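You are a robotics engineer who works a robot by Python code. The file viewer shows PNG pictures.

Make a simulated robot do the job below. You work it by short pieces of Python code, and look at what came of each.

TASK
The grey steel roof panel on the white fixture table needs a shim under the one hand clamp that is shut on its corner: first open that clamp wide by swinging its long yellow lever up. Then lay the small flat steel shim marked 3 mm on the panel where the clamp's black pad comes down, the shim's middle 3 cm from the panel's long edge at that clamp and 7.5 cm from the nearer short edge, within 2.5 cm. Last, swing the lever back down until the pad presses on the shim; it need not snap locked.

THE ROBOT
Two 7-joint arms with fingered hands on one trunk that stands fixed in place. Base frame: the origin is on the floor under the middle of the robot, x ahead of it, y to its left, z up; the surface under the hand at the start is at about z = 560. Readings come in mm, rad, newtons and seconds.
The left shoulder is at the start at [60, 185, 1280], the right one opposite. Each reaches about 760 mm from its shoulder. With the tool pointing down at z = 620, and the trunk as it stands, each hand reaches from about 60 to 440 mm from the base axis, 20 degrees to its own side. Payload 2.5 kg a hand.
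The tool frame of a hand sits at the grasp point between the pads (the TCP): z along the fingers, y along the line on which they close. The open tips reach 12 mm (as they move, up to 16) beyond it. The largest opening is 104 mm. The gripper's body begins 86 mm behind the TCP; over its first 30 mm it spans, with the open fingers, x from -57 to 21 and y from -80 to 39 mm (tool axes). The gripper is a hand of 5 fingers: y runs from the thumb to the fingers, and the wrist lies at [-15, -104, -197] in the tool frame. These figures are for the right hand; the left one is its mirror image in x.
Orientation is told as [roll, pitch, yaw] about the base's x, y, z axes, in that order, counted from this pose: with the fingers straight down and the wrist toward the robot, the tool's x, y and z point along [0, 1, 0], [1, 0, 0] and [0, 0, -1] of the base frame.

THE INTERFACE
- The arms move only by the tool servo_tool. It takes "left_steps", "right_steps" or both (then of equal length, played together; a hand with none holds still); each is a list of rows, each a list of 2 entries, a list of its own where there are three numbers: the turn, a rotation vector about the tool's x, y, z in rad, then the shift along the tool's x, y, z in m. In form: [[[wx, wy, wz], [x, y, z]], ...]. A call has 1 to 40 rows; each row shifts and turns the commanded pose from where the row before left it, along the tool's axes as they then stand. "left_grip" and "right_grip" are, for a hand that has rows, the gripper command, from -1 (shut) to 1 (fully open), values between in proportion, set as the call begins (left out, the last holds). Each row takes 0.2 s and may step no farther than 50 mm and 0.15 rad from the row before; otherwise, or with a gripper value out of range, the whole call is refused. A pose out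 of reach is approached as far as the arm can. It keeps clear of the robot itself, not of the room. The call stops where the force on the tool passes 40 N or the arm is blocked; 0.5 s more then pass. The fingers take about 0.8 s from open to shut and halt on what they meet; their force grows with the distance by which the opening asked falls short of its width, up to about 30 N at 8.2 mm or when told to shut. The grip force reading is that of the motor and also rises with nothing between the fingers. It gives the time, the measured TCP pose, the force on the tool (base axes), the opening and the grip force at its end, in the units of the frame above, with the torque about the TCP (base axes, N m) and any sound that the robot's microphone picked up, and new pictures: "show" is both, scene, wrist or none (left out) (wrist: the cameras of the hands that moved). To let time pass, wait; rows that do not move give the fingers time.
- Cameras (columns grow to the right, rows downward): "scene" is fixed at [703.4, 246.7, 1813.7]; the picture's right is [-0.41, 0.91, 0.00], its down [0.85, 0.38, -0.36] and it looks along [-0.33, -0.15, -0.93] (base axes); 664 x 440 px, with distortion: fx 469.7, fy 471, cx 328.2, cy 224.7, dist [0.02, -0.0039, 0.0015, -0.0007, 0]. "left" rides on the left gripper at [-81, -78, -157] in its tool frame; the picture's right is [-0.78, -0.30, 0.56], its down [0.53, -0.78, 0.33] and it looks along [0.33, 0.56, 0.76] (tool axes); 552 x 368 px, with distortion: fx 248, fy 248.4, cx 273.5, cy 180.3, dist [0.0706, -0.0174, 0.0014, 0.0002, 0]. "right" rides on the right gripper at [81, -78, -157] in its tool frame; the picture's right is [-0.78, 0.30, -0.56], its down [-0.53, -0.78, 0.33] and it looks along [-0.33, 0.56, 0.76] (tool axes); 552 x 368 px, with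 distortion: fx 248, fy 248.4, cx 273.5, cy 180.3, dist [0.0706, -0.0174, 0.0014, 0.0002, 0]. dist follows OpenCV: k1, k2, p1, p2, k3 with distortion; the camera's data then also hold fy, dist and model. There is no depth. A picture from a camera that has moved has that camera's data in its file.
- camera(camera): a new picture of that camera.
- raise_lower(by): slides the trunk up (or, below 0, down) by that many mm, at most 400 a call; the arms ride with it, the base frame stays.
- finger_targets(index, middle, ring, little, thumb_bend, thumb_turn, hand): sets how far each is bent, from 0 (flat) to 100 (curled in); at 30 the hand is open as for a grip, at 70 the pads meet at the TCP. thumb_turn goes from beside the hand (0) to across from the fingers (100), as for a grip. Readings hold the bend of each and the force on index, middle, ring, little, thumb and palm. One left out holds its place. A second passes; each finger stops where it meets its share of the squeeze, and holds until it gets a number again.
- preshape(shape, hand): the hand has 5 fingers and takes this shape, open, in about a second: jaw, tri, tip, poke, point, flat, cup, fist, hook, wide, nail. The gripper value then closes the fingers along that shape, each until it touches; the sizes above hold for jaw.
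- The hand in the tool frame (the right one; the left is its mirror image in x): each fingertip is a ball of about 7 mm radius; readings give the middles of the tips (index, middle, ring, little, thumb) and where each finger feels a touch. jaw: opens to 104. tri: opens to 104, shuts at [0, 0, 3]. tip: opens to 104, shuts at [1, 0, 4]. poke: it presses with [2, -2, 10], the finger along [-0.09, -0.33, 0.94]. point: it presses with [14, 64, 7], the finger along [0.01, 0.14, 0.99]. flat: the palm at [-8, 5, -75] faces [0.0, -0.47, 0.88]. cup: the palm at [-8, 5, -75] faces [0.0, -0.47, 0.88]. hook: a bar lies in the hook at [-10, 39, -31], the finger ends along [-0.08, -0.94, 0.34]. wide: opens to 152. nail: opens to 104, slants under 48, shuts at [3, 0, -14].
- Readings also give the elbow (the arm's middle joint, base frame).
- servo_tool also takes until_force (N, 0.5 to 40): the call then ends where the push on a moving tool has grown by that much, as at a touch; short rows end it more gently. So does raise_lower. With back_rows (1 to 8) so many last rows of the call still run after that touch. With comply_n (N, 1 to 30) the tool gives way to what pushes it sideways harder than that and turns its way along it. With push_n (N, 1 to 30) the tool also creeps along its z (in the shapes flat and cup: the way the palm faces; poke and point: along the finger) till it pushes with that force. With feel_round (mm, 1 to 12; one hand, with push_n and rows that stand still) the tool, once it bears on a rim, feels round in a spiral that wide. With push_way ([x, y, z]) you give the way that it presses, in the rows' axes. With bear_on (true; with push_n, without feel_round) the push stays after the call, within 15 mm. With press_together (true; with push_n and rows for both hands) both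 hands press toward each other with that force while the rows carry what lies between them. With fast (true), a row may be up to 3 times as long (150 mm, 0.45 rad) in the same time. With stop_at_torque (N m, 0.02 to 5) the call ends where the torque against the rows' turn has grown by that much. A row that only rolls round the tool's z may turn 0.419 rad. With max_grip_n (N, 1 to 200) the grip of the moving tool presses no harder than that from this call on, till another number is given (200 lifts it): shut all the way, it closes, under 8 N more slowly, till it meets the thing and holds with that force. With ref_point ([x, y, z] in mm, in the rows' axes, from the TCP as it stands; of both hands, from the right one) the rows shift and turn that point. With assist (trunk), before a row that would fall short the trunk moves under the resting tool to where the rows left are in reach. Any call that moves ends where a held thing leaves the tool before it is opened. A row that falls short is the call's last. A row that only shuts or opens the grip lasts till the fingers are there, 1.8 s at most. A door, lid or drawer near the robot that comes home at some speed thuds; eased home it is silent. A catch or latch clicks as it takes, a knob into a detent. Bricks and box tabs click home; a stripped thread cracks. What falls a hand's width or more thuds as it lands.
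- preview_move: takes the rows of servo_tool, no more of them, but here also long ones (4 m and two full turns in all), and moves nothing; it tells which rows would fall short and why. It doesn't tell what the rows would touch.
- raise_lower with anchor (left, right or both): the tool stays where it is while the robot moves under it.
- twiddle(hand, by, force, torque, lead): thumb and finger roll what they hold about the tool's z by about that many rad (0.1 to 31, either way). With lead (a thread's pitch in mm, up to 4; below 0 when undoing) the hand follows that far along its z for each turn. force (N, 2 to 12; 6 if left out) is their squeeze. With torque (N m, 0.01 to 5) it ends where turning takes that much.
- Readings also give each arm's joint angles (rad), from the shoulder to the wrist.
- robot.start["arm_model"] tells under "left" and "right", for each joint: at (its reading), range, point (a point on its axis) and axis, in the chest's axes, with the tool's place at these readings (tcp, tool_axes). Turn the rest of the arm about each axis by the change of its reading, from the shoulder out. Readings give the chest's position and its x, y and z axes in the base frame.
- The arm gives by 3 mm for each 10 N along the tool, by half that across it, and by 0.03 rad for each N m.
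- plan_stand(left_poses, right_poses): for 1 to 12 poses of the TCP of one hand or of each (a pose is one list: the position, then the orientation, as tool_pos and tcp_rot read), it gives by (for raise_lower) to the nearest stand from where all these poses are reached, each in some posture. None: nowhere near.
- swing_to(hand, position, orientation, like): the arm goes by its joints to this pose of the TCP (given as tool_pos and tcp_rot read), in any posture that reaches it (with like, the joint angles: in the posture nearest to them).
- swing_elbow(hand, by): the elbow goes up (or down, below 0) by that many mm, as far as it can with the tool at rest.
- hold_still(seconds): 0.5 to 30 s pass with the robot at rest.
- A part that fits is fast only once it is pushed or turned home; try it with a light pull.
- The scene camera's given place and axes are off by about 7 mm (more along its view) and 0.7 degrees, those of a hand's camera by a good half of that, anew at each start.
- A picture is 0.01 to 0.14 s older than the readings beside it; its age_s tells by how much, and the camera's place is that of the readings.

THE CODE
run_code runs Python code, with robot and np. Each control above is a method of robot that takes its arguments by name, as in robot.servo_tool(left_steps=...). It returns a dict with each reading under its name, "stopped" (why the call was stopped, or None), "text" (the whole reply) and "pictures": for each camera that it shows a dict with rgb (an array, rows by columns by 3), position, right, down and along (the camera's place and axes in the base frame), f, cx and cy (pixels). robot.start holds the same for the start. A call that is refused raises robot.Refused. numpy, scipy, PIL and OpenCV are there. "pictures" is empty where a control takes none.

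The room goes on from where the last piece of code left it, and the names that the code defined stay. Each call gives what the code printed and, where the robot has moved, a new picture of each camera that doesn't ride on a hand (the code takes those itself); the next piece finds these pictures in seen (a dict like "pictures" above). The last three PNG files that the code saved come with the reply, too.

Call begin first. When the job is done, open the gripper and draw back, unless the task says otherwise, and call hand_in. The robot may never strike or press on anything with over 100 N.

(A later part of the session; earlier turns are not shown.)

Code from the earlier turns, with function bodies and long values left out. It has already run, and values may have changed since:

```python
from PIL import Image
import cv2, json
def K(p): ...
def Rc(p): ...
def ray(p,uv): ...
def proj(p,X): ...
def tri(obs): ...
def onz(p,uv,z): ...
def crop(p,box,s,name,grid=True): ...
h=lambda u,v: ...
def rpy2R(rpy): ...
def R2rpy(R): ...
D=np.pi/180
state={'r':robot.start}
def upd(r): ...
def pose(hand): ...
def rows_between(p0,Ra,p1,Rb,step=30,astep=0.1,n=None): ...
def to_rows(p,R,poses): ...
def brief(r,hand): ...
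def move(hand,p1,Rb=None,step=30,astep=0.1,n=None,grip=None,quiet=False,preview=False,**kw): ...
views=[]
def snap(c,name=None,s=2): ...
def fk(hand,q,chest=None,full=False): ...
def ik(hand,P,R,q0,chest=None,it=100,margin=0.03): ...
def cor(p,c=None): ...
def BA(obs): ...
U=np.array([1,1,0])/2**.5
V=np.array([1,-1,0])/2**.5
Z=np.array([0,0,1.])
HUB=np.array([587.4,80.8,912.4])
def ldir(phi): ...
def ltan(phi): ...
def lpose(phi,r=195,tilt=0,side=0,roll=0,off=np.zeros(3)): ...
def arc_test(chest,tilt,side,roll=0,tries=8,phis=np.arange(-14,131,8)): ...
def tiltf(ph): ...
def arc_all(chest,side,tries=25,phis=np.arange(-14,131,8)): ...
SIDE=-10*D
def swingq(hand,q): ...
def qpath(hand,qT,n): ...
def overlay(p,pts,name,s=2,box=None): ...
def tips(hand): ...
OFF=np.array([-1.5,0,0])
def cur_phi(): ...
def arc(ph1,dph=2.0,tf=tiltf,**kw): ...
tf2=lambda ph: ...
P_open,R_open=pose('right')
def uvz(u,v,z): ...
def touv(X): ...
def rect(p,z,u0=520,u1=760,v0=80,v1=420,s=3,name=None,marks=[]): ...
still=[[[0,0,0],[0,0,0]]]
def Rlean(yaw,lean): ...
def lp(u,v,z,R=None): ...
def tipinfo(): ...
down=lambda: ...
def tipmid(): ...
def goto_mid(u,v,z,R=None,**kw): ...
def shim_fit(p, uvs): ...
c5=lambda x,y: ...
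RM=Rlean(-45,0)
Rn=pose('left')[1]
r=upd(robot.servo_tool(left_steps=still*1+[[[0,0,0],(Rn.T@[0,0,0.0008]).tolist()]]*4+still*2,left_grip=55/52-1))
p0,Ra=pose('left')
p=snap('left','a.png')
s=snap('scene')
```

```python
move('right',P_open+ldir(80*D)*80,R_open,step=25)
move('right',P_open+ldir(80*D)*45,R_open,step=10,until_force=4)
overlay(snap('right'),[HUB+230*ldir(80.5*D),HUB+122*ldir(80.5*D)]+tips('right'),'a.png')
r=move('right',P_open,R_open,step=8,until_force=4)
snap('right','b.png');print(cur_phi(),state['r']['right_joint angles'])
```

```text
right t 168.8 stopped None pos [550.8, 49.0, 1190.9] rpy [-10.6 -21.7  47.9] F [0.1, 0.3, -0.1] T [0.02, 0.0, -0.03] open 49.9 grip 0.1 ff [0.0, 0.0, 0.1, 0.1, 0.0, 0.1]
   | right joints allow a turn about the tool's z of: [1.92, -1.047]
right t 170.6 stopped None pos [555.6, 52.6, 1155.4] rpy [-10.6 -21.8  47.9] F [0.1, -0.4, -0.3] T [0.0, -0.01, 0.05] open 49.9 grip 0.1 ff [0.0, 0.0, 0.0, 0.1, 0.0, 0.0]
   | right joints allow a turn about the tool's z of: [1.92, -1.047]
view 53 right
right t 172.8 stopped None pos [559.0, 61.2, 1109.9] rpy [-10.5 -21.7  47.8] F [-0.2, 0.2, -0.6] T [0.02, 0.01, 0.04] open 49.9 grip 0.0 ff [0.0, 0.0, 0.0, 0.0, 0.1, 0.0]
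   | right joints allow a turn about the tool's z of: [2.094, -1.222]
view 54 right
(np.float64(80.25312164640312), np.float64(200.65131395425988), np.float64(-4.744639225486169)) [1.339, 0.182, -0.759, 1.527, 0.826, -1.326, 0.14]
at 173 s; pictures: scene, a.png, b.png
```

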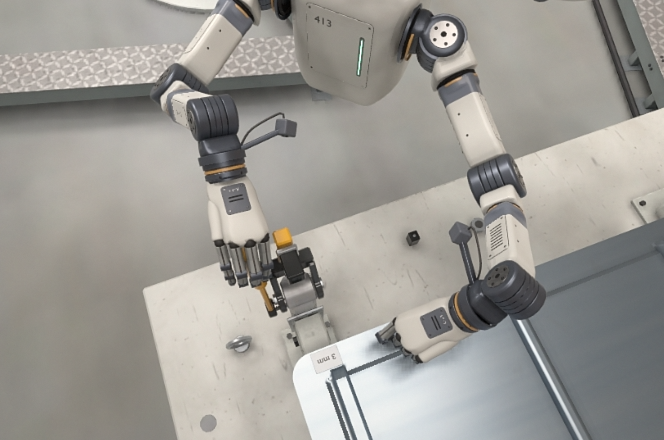

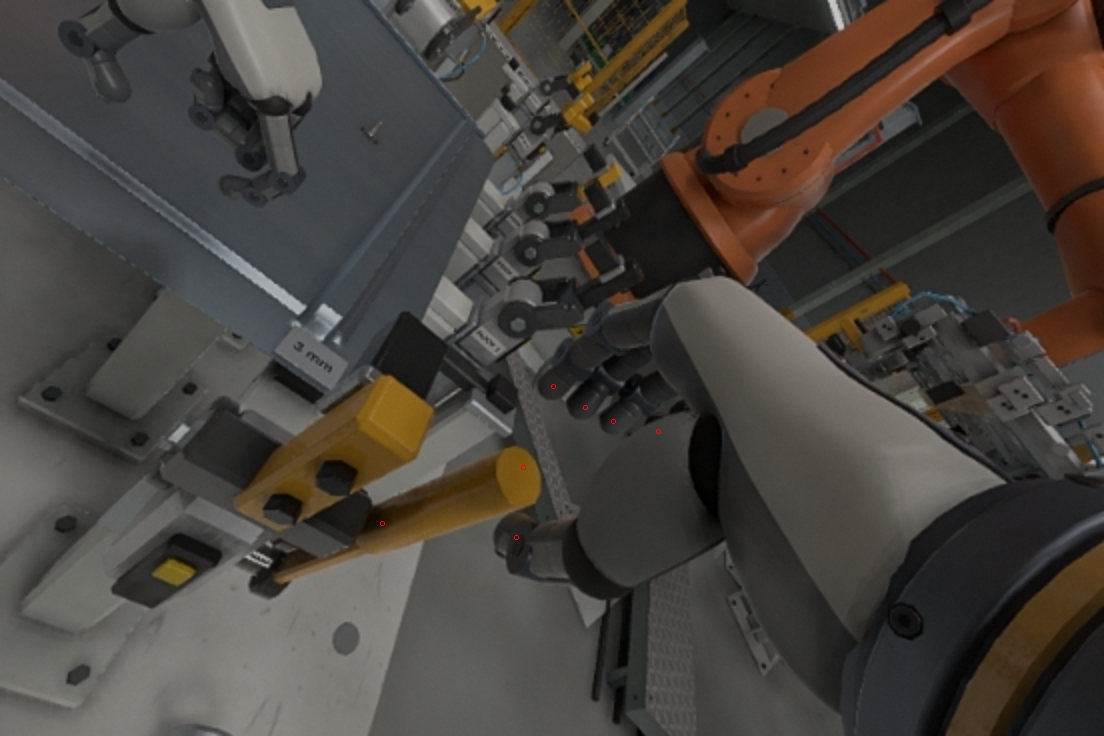

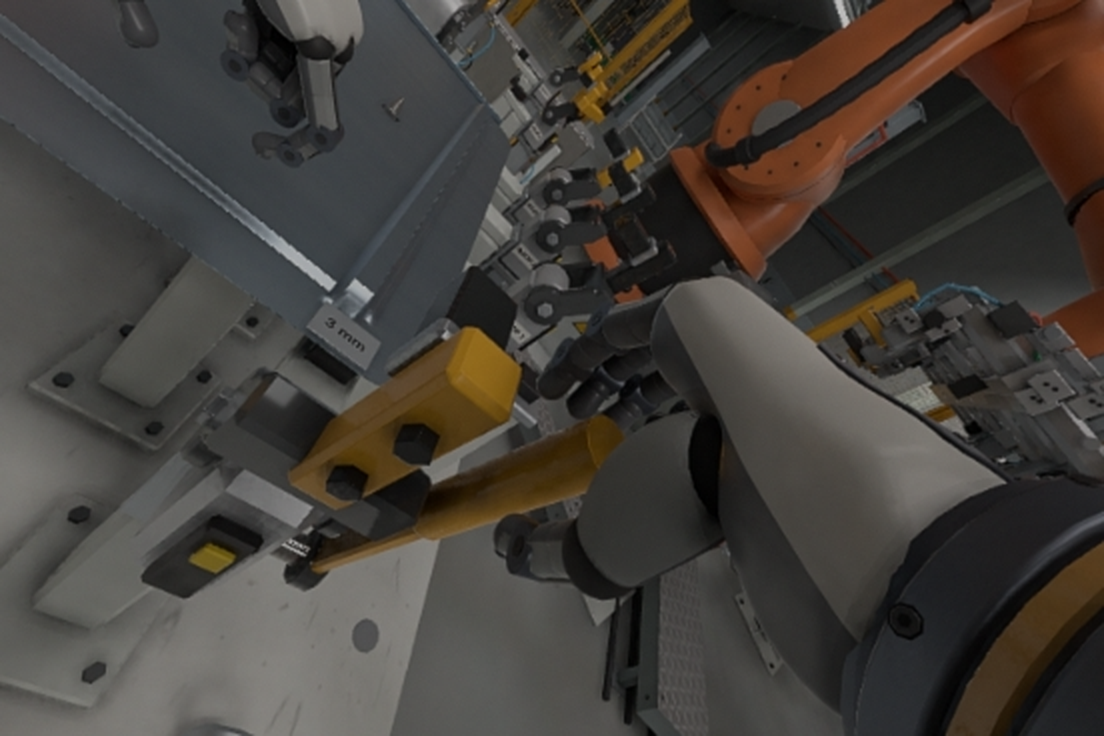

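```python
p0,Ra=pose('right'); move('right',p0+V*2,n=2)
r=upd(robot.servo_tool(right_steps=still*6,right_grip=-1,max_grip_n=20)); brief(r,'right'); print(r['right_fingertips'])
if r['right_opening']>12:
    for ph in [74,66,58,50,42,34,26,18,12]:
        rr=arc(ph,dph=1.6,tf=tf2)
        if rr['stopped'] or np.linalg.norm(rr['right_wrist_force'])>14: break
p=snap('left','a.png'); snap('right','b.png'); print(state['r']['right_joint angles'])
```

```text
right t 173.4 stopped None pos [560.9, 59.0, 1108.9] rpy [-10.4 -21.7  47.8] F [0.4, 0.1, 0.4] T [-0.01, -0.02, -0.03] open 49.9 grip 0.1 ff [0.0, 0.0, 0.1, 0.0, 0.0, 0.0]
   | right joints allow a turn about the tool's z of: [2.094, -1.222]
right t 176.3 stopped None pos [560.3, 59.7, 1110.2] rpy [-10.4 -21.5  47.9] F [-2.5, -0.2, -0.5] T [-0.02, 0.05, 0.02] open 13.1 grip 19.9 ff [11.0, 6.0, 0.0, 0.0, 18.1, 0.0]
   | right joints allow a turn about the tool's z of: [2.094, -1.222]
[[6.1, 11.4, 5.2], [-11.0, 14.7, 4.0], [-27.3, 5.7, 0.3], [-42.7, 8.1, -11.8], [-0.8, -20.1, 3.4]]
phi 74.6 r 201.0 v -2.6 Ft 4.9 Fr -2.1 Fv -2.5 T [0.02, -0.01, 0.03] open 13.0 ff [11.0, 7.4, 0.0, 0.1, 14.6, 0.1] stopped None tips [7.0, 11.5, 5.1] [0.3, -18.9, 1.9]
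phi 66.2 r 200.9 v -5.5 Ft 4.2 Fr -3.0 Fv -4.0 T [-0.04, 0.03, 0.09] open 12.0 ff [17.7, 8.7, 0.0, 0.0, 15.3, 0.0] stopped None tips [3.5, 12.7, 5.1] [-1.4, -20.2, 3.1]
phi 57.9 r 202.0 v -5.7 Ft 4.4 Fr -2.3 Fv -2.3 T [0.04, 0.02, 0.03] open 12.3 ff [14.2, 9.6, 0.0, 0.0, 16.1, 0.0] stopped None tips [4.8, 11.0, 3.7] [1.3, -19.4, 3.6]
phi 49.8 r 201.6 v -4.7 Ft 2.1 Fr -2.2 Fv -1.8 T [0.04, -0.02, 0.02] open 12.2 ff [13.1, 8.9, 0.0, 0.0, 16.1, 0.0] stopped None tips [4.8, 11.0, 3.7] [0.3, -19.9, 3.5]
phi 42.1 r 202.9 v -6.2 Ft 2.4 Fr -2.8 Fv -1.2 T [0.08, -0.06, -0.01] open 12.2 ff [12.1, 9.0, 0.0, 0.1, 15.6, 0.0] stopped None tips [5.4, 9.9, 3.3] [0.3, -19.9, 3.5]
phi 34.3 r 203.5 v -6.1 Ft 3.4 Fr -2.2 Fv -1.1 T [0.05, -0.02, -0.02] open 12.2 ff [11.2, 8.7, 0.0, 0.0, 15.4, 0.0] stopped None tips [5.4, 9.9, 3.3] [0.0, -19.2, 2.9]
phi 25.7 r 203.4 v -7.4 Ft 2.7 Fr -1.9 Fv -1.4 T [0.12, -0.08, -0.02] open 12.2 ff [11.0, 8.9, 0.0, 0.1, 15.6, 0.1] stopped None tips [5.4, 9.9, 3.3] [0.0, -19.2, 2.9]
phi 17.9 r 202.6 v -7.9 Ft 2.1 Fr -1.1 Fv -2.5 T [0.09, -0.15, 0.02] open 12.6 ff [9.0, 9.6, 0.0, 0.1, 14.4, 0.0] stopped None tips [5.8, 7.1, 3.5] [-1.0, -18.6, 3.5]
phi 12.5 r 205.3 v -9.3 Ft 3.7 Fr 0.1 Fv -5.5 T [0.11, -0.04, 0.02] open 9.0 ff [11.9, 12.2, 1.3, 0.1, 16.7, 0.0] stopped None tips [5.6, 4.6, 3.0] [-0.4, -18.0, 3.7]
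view 55 left
view 56 right
[-0.141, 0.572, -0.375, 2.073, 0.213, 0.246, 0.234]
at 191 s; pictures: scene, a.png, b.png
```

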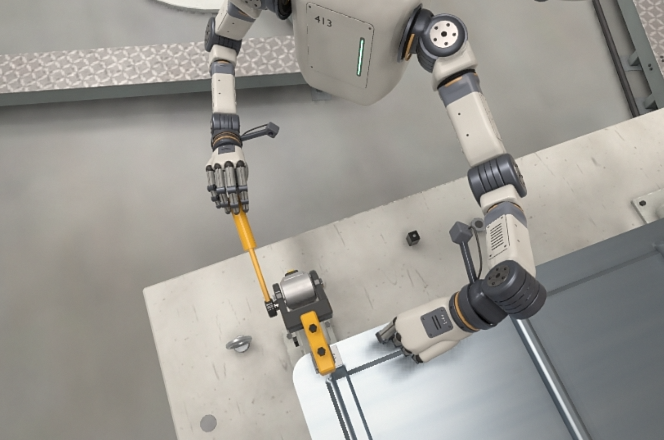

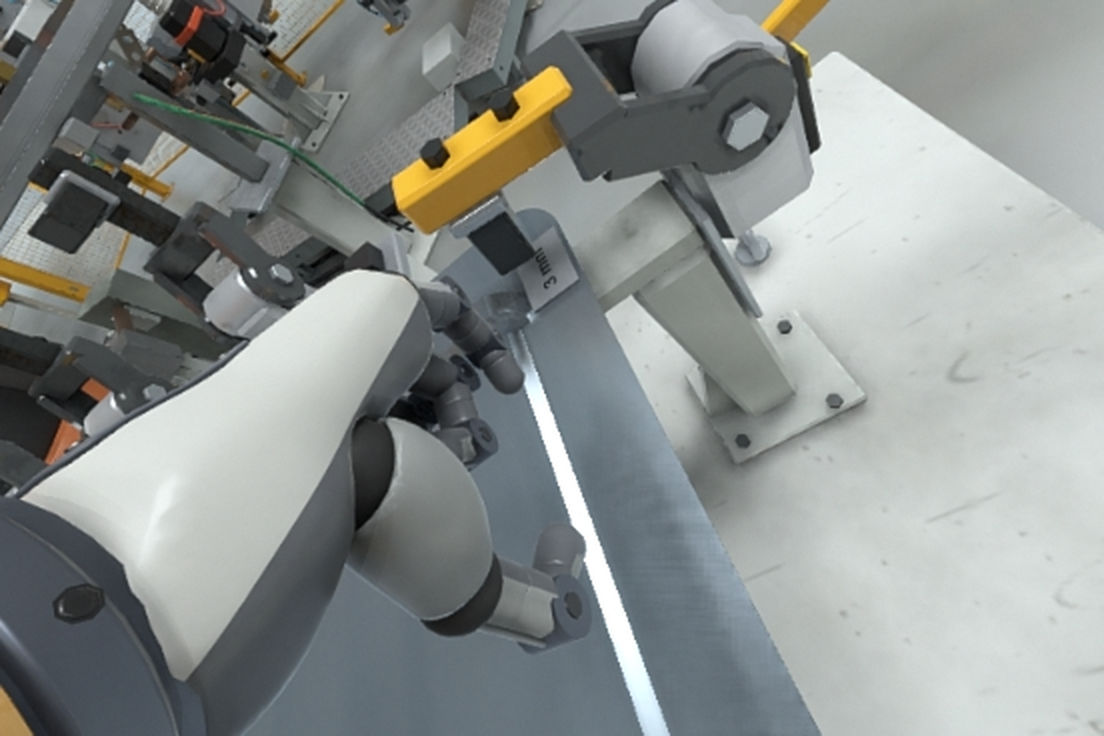

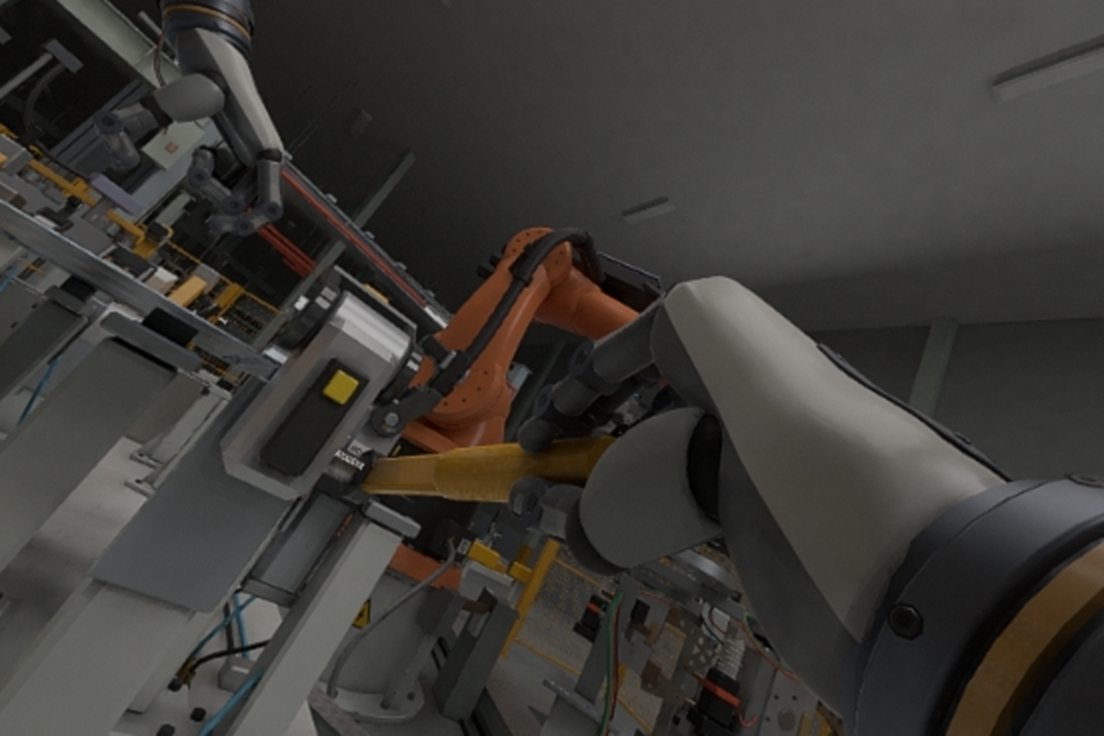

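```python
r=upd(robot.servo_tool(right_steps=still*5,right_grip=-0.1)); brief(r,'right')
ph=cur_phi()[0]
Pg,Rg=lpose(ph*D,r=200,tilt=tiltf(ph)*D,side=SIDE,off=OFF)
move('right',Pg,Rg,n=4); move('right',Pg,Rg,n=2); print(cur_phi())
overlay(snap('right'),[HUB+230*ldir(ph*D),HUB+122*ldir(ph*D)]+tips('right'),'a.png')
r=upd(robot.servo_tool(right_steps=still*6,right_grip=-1,max_grip_n=20)); brief(r,'right'); print(r['right_fingertips'],r.get('right_touch'),cur_phi())
snap('right','b.png');
```

```text
right t 192.9 stopped None pos [440.6, -52.9, 956.0] rpy [ -6.7 -72.9  41.9] F [0.1, -0.4, 0.4] T [-0.01, -0.03, 0.0] open 47.3 grip 0.2 ff [0.0, 0.0, 0.1, 0.1, 0.1, 0.0]
   | right joints allow a turn about the tool's z of: [0.698, -4.712]
right t 194.0 stopped None pos [449.0, -57.9, 952.6] rpy [ -7.  -73.2  41.7] F [0.0, -0.5, 0.0] T [-0.01, -0.03, 0.03] open 47.2 grip 0.1 ff [0.1, 0.0, 0.1, 0.0, 0.0, 0.1]
   | right joints allow a turn about the tool's z of: [0.698, -4.538]
right t 194.6 stopped None pos [447.8, -57.5, 955.7] rpy [ -7.4 -73.5  42.7] F [-0.1, 0.2, -1.0] T [-0.01, 0.02, 0.04] open 47.2 grip 0.2 ff [0.1, 0.1, 0.0, 0.1, 0.1, 0.0]
   | right joints allow a turn about the tool's z of: [0.698, -4.538]
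(np.float64(12.426832023883055), np.float64(201.47149872440005), np.float64(0.559360168693832))
view 57 right
right t 197.3 stopped None pos [447.4, -57.5, 956.0] rpy [ -7.6 -73.7  42.7] F [-1.1, -1.1, 1.1] T [0.05, -0.02, 0.03] open 12.9 grip 17.3 ff [11.1, 5.0, 0.1, 0.1, 15.6, 0.0]
   | right joints allow a turn about the tool's z of: [0.698, -4.538]
[[5.7, 13.8, 5.1], [-10.8, 12.1, 4.2], [-27.0, 4.8, -0.7], [-43.5, 8.1, -11.4], [0.0, -19.0, 3.0]] [[5.5, 10.7, 5.4], [-7.7, 8.4, 3.7], None, None, [0.0, -14.4, 3.0]] (np.float64(12.492592897878092), np.float64(201.81688348143686), np.float64(0.2757460696536002))
view 58 right
at 197 s; pictures: scene, a.png, b.png
```

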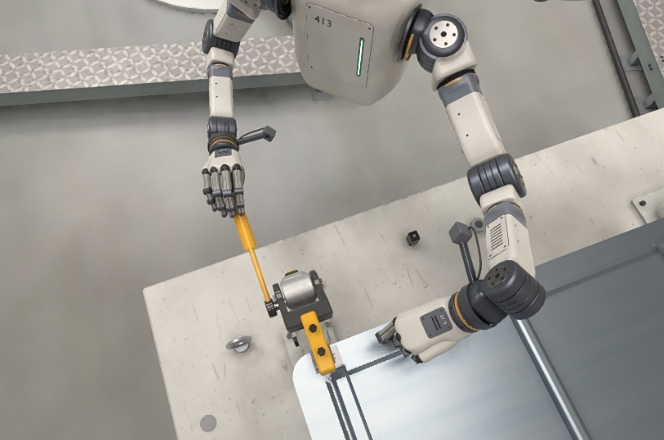

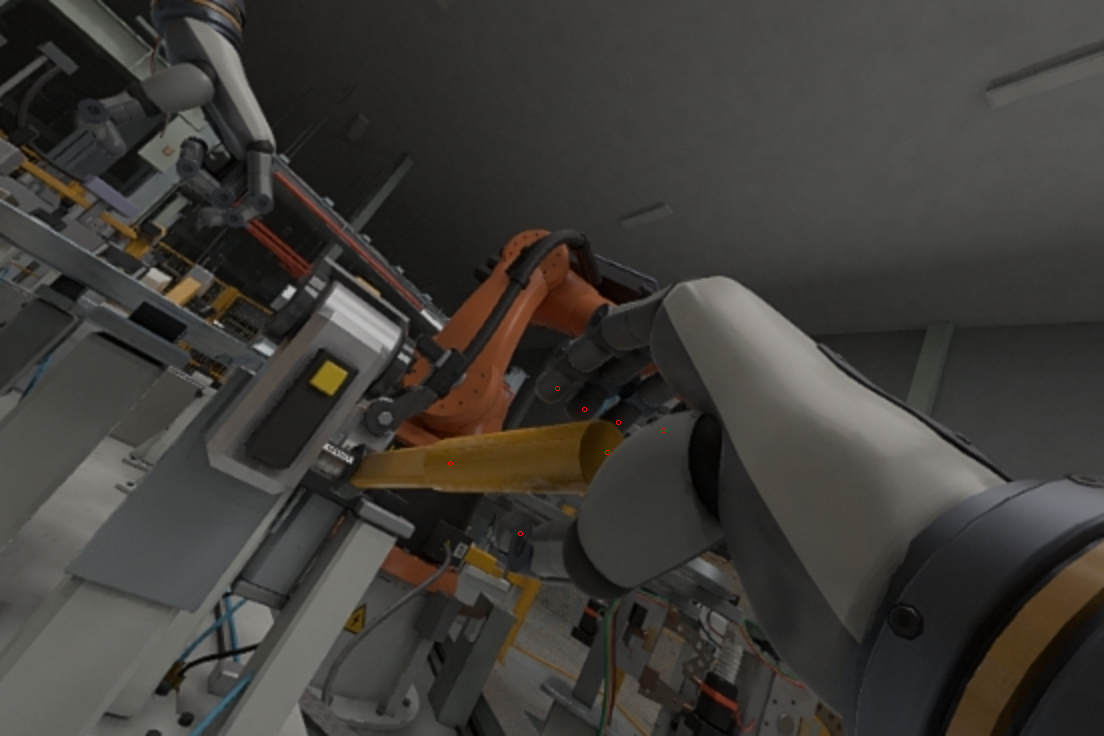

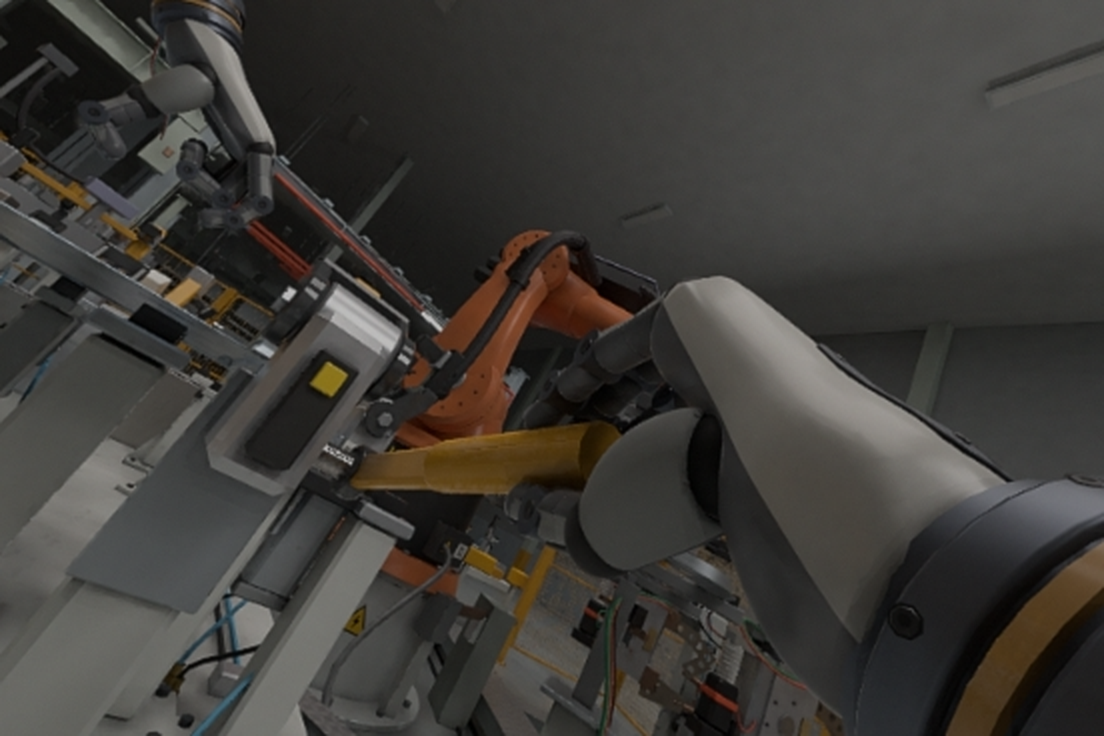

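```python
def arc2(ph1,dph=1.0,**kw):
    ph0,r0,v0=cur_phi(); n=int(max(1,np.ceil(abs(ph1-ph0)/dph)))
    ps=[]
    for s in np.linspace(0,1,n+1):
        ph=ph0+(ph1-ph0)*s; p,R=lpose(ph*D,r=r0,tilt=tiltf(ph)*D,side=SIDE,off=OFF); ps.append((p+V*np.clip(-0.5-v0,-1,1)*s*0.6,R))
    rr=upd(robot.servo_tool(right_steps=to_rows(*ps[0],ps[1:])+still*3,**kw))
    ph,r0,v0=cur_phi(); F=np.array(rr.get('right_mean force') or rr['right_wrist_force'])
    print(f"phi {ph:.1f} r {r0:.1f} v {v0:.1f} Ft {F@ltan(ph*D):.1f} Fr {F@ldir(ph*D):.1f} Fv {F@V:.1f}",'open',rr['right_opening'],'ff',rr['right_finger forces'],'stopped',rr['stopped'],'tips',rr['right_fingertips'][0],rr['right_fingertips'][4])
    for l in rr['text'].split('\n'):
        if not l.startswith(('left_','right_','t:','chest','trunk travel','right joints')): print('   |',l)
    return rr,F@ltan(ph*D)
ims=[]
for ph in [8,4,1,-1.5,-3.5,-5.5,-7.5]:
    rr,Ft=arc2(ph,dph=0.7)
    ims.append(snap('left')['rgb'][70:170,215:315])
    if rr['stopped'] or Ft>7: break
W=np.zeros((200,400,3),np.uint8)
for i,im in enumerate(ims): W[i//4*100:i//4*100+100,i%4*100:i%4*100+100]=im
Image.fromarray(W).resize((1600,800),Image.BICUBIC).save('a.png')
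```

```text
phi 8.5 r 199.4 v -1.0 Ft 3.3 Fr 1.2 Fv 0.8 open 12.5 ff [16.3, 9.5, 0.0, 0.1, 18.6, 0.1] stopped None tips [5.5, 14.8, 4.5] [-1.3, -19.1, 3.0]
view 59 left
phi 4.6 r 200.8 v -0.1 Ft 3.8 Fr 0.5 Fv 1.1 open 12.1 ff [14.7, 8.4, 0.0, 0.0, 16.8, 0.0] stopped None tips [5.5, 14.8, 4.5] [-1.3, -19.1, 3.0]
view 60 left
phi 0.6 r 199.5 v -1.4 Ft 3.5 Fr -0.5 Fv 0.4 open 12.1 ff [15.2, 8.1, 0.1, 0.1, 17.0, 0.0] stopped None tips [5.5, 14.8, 4.5] [-1.3, -19.1, 3.0]
view 61 left
phi -1.7 r 201.1 v -0.4 Ft 3.8 Fr 1.6 Fv -0.5 open 12.2 ff [16.0, 8.1, 0.0, 0.0, 17.5, 0.0] stopped None tips [5.5, 14.8, 4.5] [-1.3, -19.1, 3.0]
view 62 left
phi -3.1 r 200.9 v -0.6 Ft 3.9 Fr 1.4 Fv 0.0 open 12.2 ff [15.8, 8.2, 0.0, 0.0, 17.4, 0.0] stopped None tips [5.5, 14.8, 4.5] [-1.3, -19.1, 3.0]
view 63 left
phi -5.7 r 201.3 v -2.1 Ft 4.0 Fr 0.7 Fv -0.7 open 12.3 ff [18.3, 11.1, 0.0, 0.0, 18.9, 0.1] stopped None tips [3.4, 14.7, 4.4] [-1.3, -19.1, 3.0]
view 64 left
phi -6.6 r 201.1 v -0.6 Ft 9.4 Fr 2.1 Fv -1.0 open 12.3 ff [20.5, 11.6, 0.1, 0.0, 16.6, 0.0] stopped None tips [3.4, 14.7, 4.4] [-1.3, -19.1, 3.0]
view 65 left
at 209 s; pictures: scene, a.png
```

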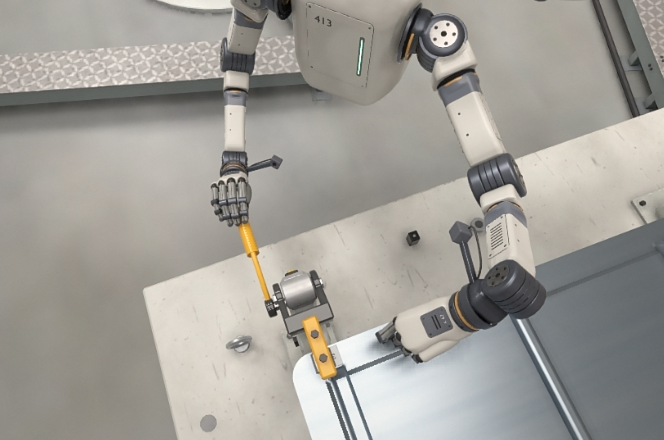

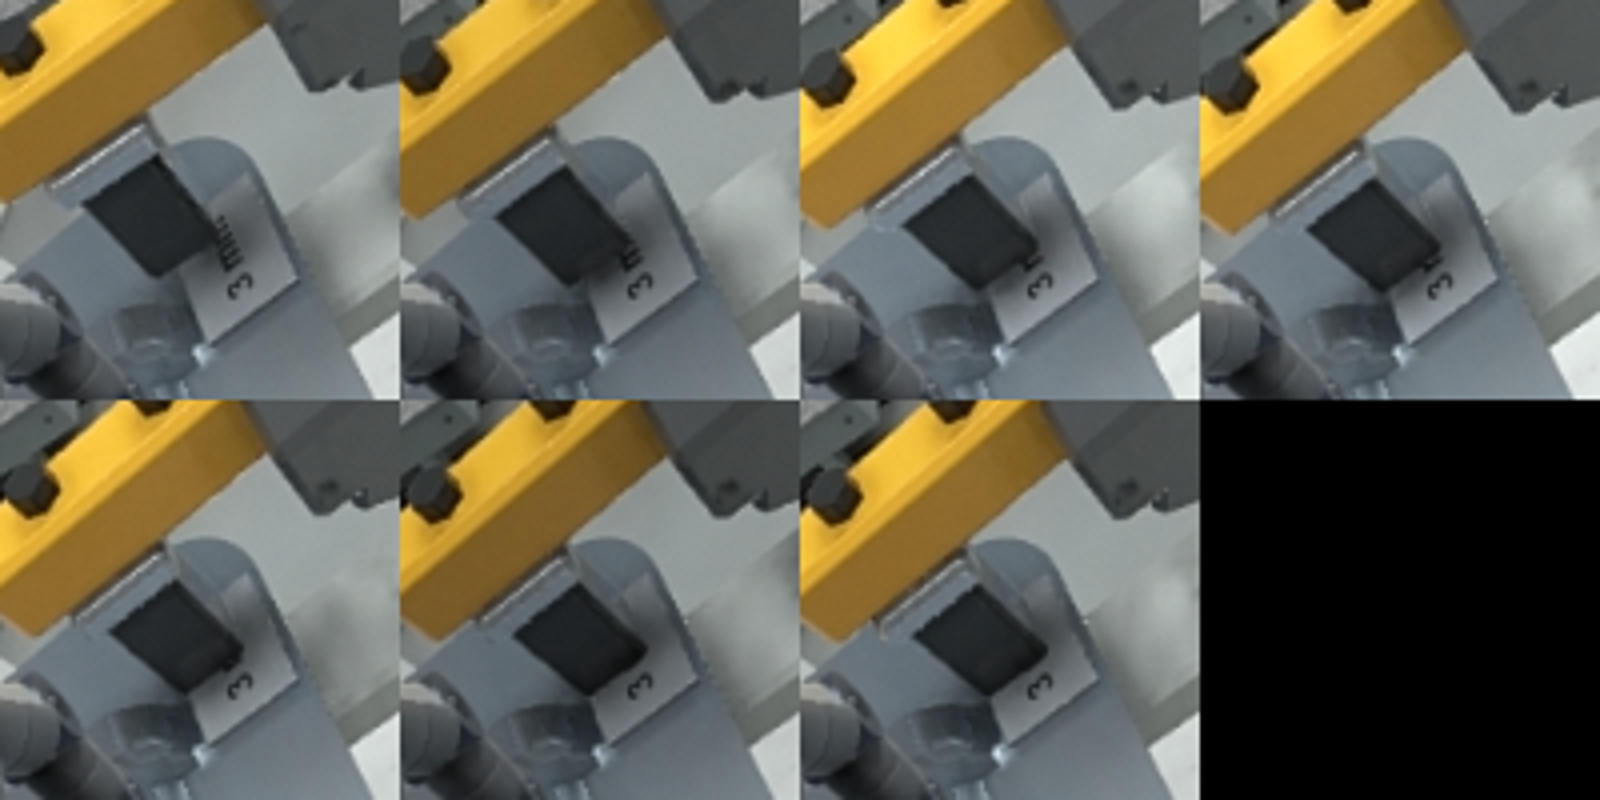

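```python
for k in range(3):
    rr,Ft=arc2(cur_phi()[0]-0.9,dph=0.3)
    if rr['stopped'] or Ft>15: break
p=snap('left'); crop(p,(190,20,430,200),5,'a.png'); snap('right','b.png');
```

```text
phi -6.9 r 200.7 v -0.2 Ft 11.9 Fr 1.7 Fv -2.2 open 12.4 ff [21.2, 11.9, 0.0, 0.0, 15.4, 0.0] stopped None tips [4.4, 16.1, 5.3] [-0.5, -18.0, 3.2]
phi -7.7 r 199.3 v 0.1 Ft 13.9 Fr 1.7 Fv -1.1 open 11.9 ff [17.2, 8.6, 0.0, 0.1, 13.1, 0.1] stopped None tips [10.2, 16.2, 4.5] [-1.1, -16.0, 1.8]
phi -8.0 r 201.1 v -0.1 Ft 15.9 Fr 1.5 Fv -0.8 open 11.7 ff [20.6, 12.0, 0.0, 0.1, 12.3, 0.1] stopped None tips [7.8, 18.4, 4.5] [-0.6, -15.0, 1.7]
view 66 left
view 67 right
at 213 s; pictures: scene, a.png, b.png
```

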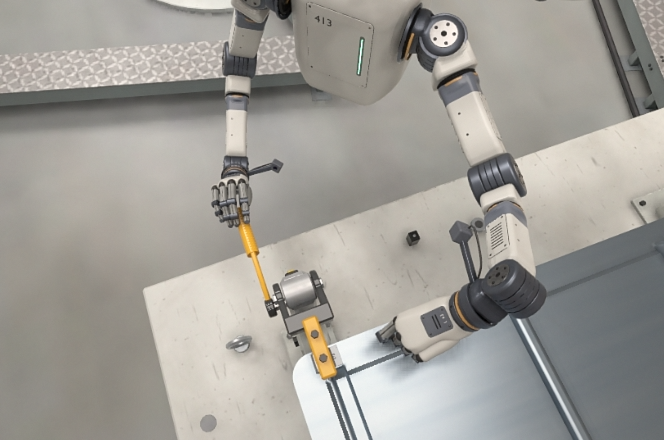

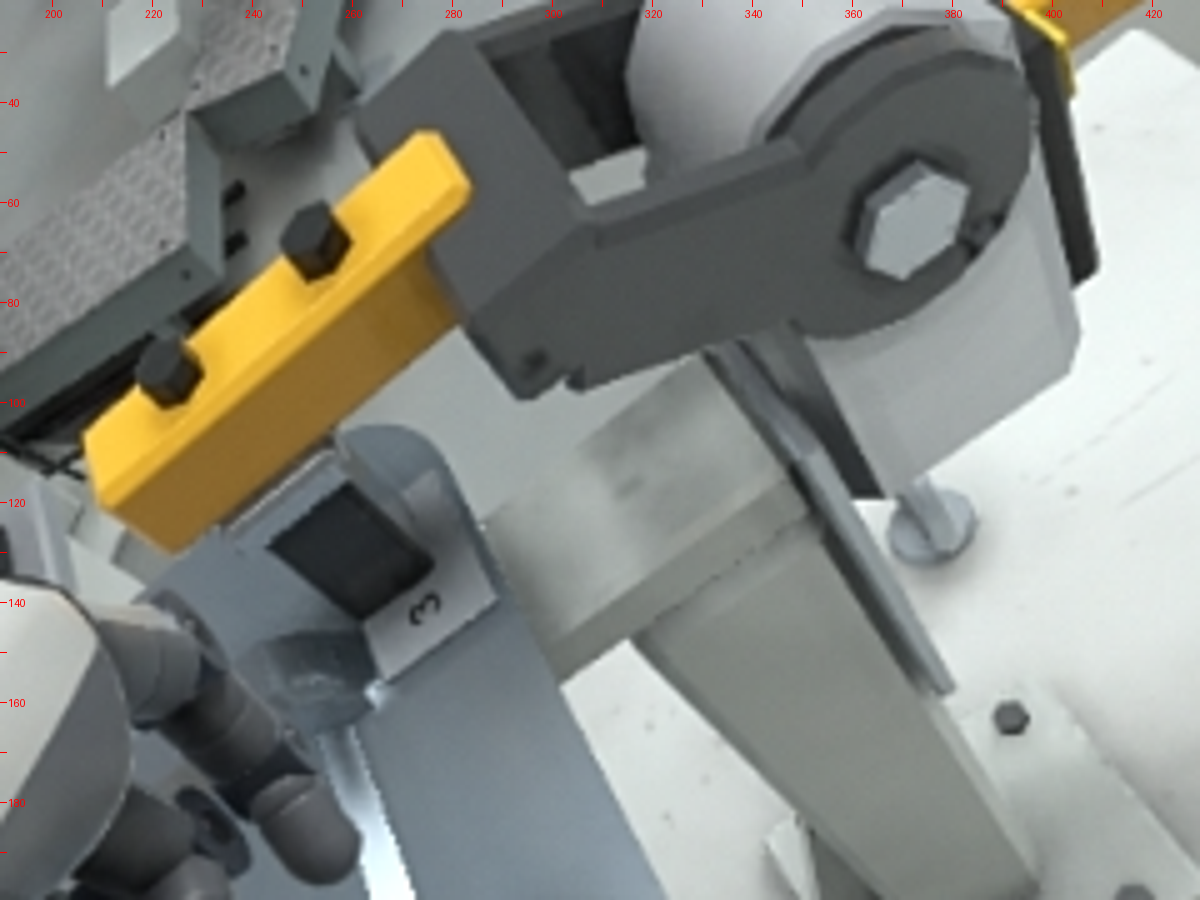

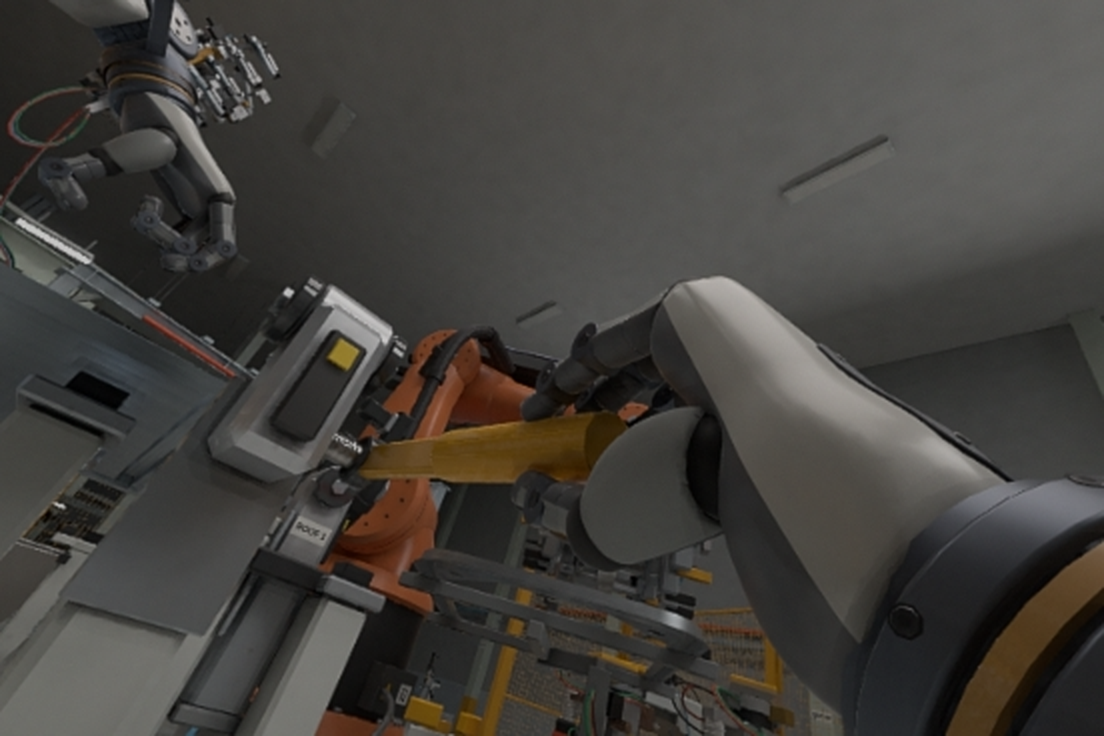

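```python
before=views[66]['rgb'].copy(); sb=snap('scene')
r=upd(robot.servo_tool(right_steps=still*7,right_grip=0.6)); brief(r,'right')
p0,Ra=pose('right')
move('right',p0+ldir(-7*D)*75,step=12,until_force=4)
r=upd(robot.hold_still(seconds=3)); brief(r,'right')
p=snap('left'); crop(p,(190,20,430,200),5,'a.png'); s=snap('scene'); crop(s,(220,200,400,400),5,'b.png')
def shift(a,b,box):
    A=cv2.cvtColor(a[box[1]:box[3],box[0]:box[2]],cv2.COLOR_RGB2GRAY).astype(np.float32);B=cv2.cvtColor(b[box[1]:box[3],box[0]:box[2]],cv2.COLOR_RGB2GRAY).astype(np.float32)
    w=np.eye(2,3,dtype=np.float32); cv2.findTransformECC(A,B,w,cv2.MOTION_TRANSLATION); return w[:,2]
for nm,v in [('phi -3.1',63),('phi -5.7',64),('phi -6.6',65),('pressed',66)]:
    print(nm,'arm shift px',shift(views[v]['rgb'],p['rgb'],(212,85,250,122)),'fixed ref',shift(views[v]['rgb'],p['rgb'],(365,150,420,215)))
print('lever shift scene',shift(sb['rgb'],s['rgb'],(242,240,270,280)))
```

```text
view 68 scene
right t 216.9 stopped None pos [445.4, -59.6, 886.4] rpy [ 140.8  -87.4 -105.5] F [0.6, -0.9, 0.3] T [0.02, 0.02, 0.0] open 84.1 grip 0.0 ff [0.0, 0.0, 0.0, 0.0, 0.0, 0.0]
   | right joints allow a turn about the tool's z of: [1.222, -2.269]
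right t 220.5 stopped None pos [394.4, -109.9, 867.1] rpy [ 76.4 -88.5 -40.9] F [-0.2, -0.3, 0.0] T [0.03, -0.01, 0.02] open 84.1 grip 0.0 ff [0.1, 0.0, 0.1, 0.0, 0.0, 0.0]
   | right joints allow a turn about the tool's z of: [1.571, -2.443]
right t 223.5 stopped None pos [394.3, -109.7, 867.1] rpy [ 76.9 -88.4 -41.7] F [-0.8, -0.3, 0.7] T [0.01, -0.04, -0.02] open 84.1 grip 0.2 ff [0.1, 0.1, 0.0, 0.0, 0.1, 0.0]
view 69 left
view 70 scene
phi -3.1 arm shift px [0.761 1.413] fixed ref [-0.072 -0.153]
phi -5.7 arm shift px [0.256 0.174] fixed ref [ 0.023 -0.096]
phi -6.6 arm shift px [ 0.14  -0.318] fixed ref [ 0.13  -0.052]
pressed arm shift px [ 0.025 -0.638] fixed ref [ 0.227 -0.127]
lever shift scene [-0.063 -0.106]
at 223 s; pictures: scene, a.png, b.png
```

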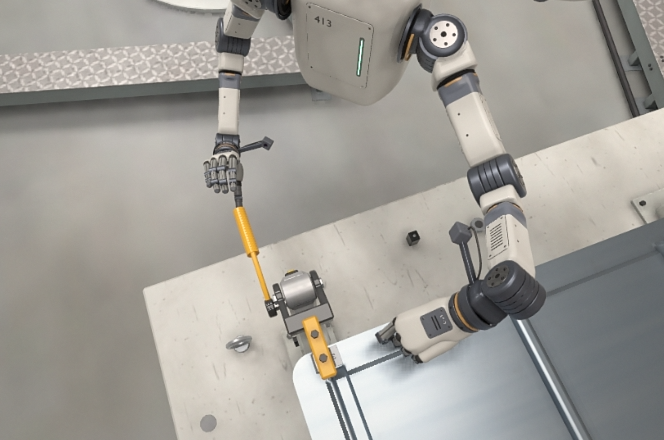

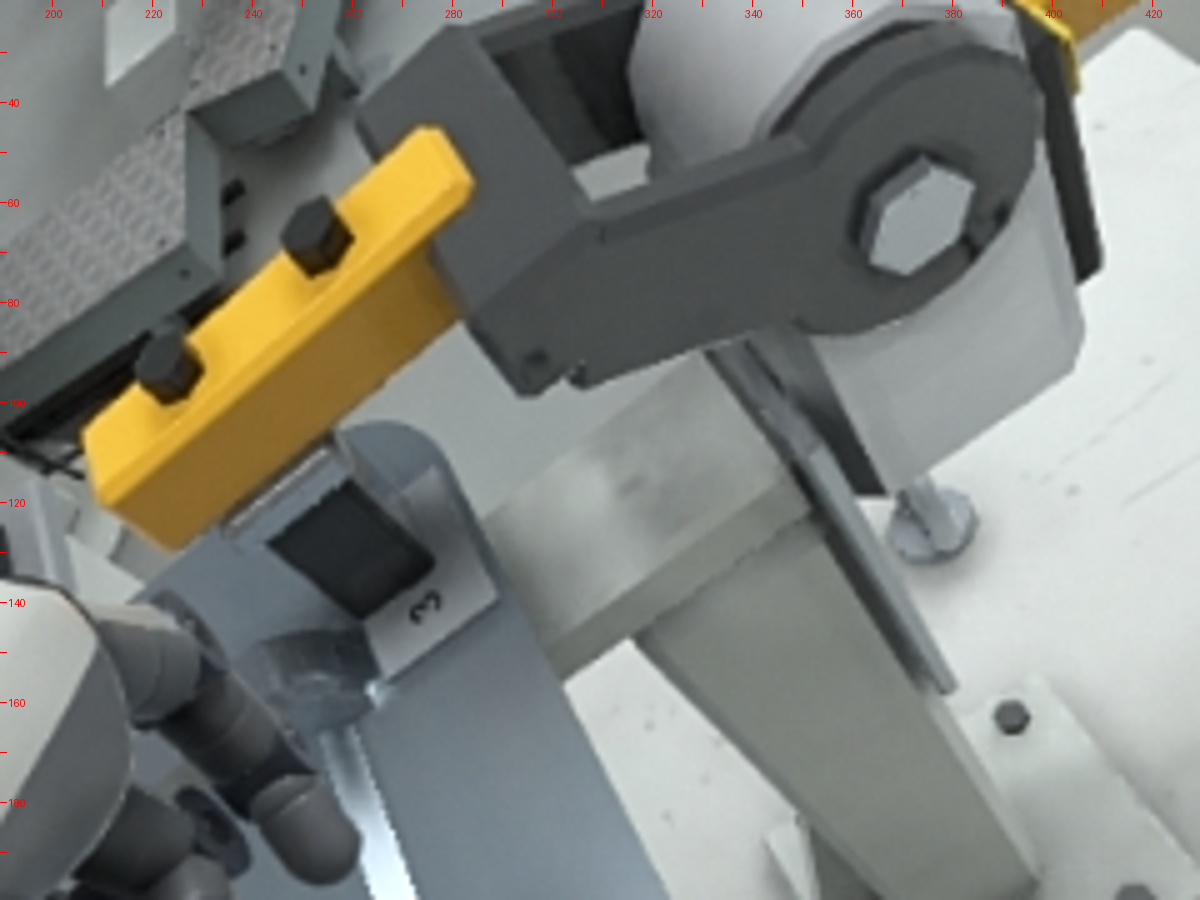

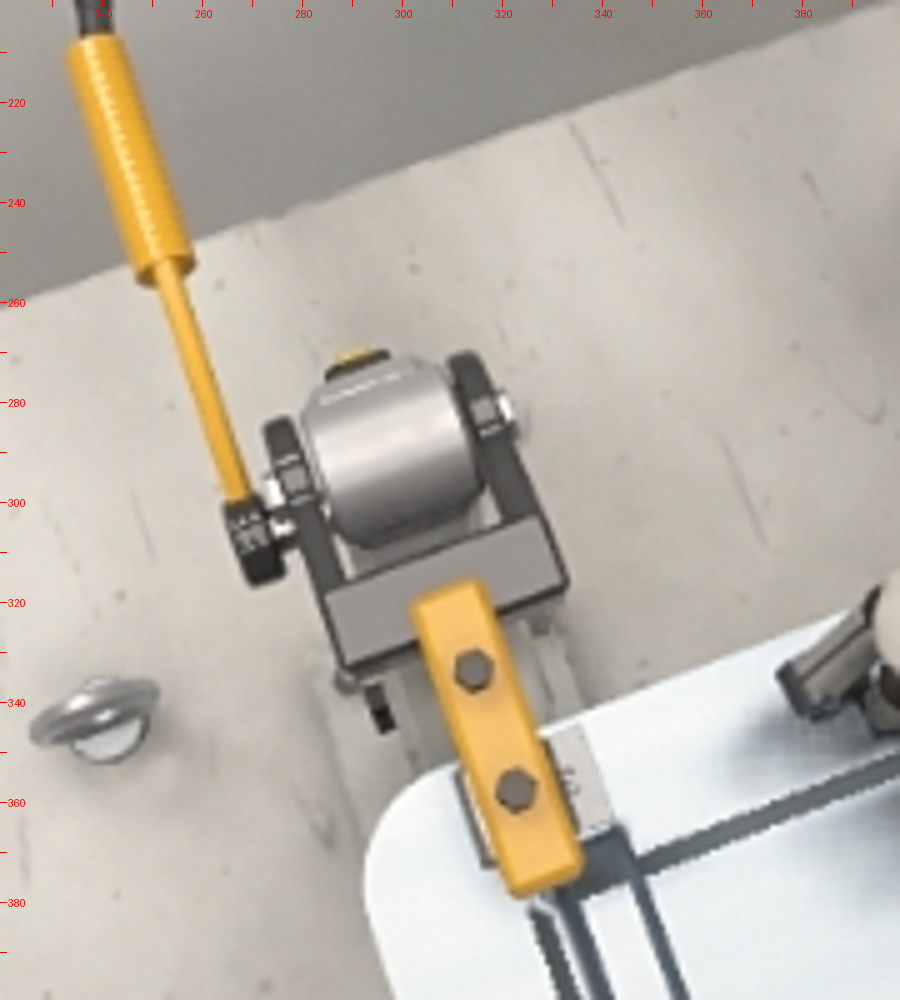

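```python
ref=views[66]['rgb']
for nm,v in [('phi -1.7',62),('phi -3.1',63),('phi -5.7',64),('phi -6.6',65),('released',69)]:
    a=shift(ref,views[v]['rgb'],(238,112,264,134)); b=shift(ref,views[v]['rgb'],(268,138,296,160))
    print(nm,'pad',a,'shim',b,'rel',a-b)
Rv=Rlean(-45,12)
move('left',lp(585,205,1005,Rv),Rv,step=12,until_force=3)
p=snap('left'); crop(p,(200,60,400,240),6,'a.png',grid=False)
```

```text
phi -1.7 pad [-1.651 -1.794] shim [ 0.089 -0.366] rel [-1.74  -1.429]
phi -3.1 pad [-1.071 -1.256] shim [ 0.069 -0.396] rel [-1.139 -0.86 ]
phi -5.7 pad [-0.164 -0.43 ] shim [-0.149 -0.347] rel [-0.015 -0.083]
phi -6.6 pad [-0.096 -0.189] shim [-0.236 -0.038] rel [ 0.14  -0.151]
released pad [ 0.148 -0.413] shim [ 0.259 -0.637] rel [-0.112  0.224]
left t 226.5 stopped None pos [560.7, 272.0, 993.3] rpy [ 12.5   0.  -45.3] F [0.0, 0.2, 0.5] T [0.01, 0.01, 0.01] open 55.0 grip 0.1 ff [0.1, 0.1, 0.0, 0.0, 0.1, 0.0]
   | left joints allow a turn about the tool's z of: [0.873, -1.745]
view 71 left
at 226 s; pictures: scene, a.png
```

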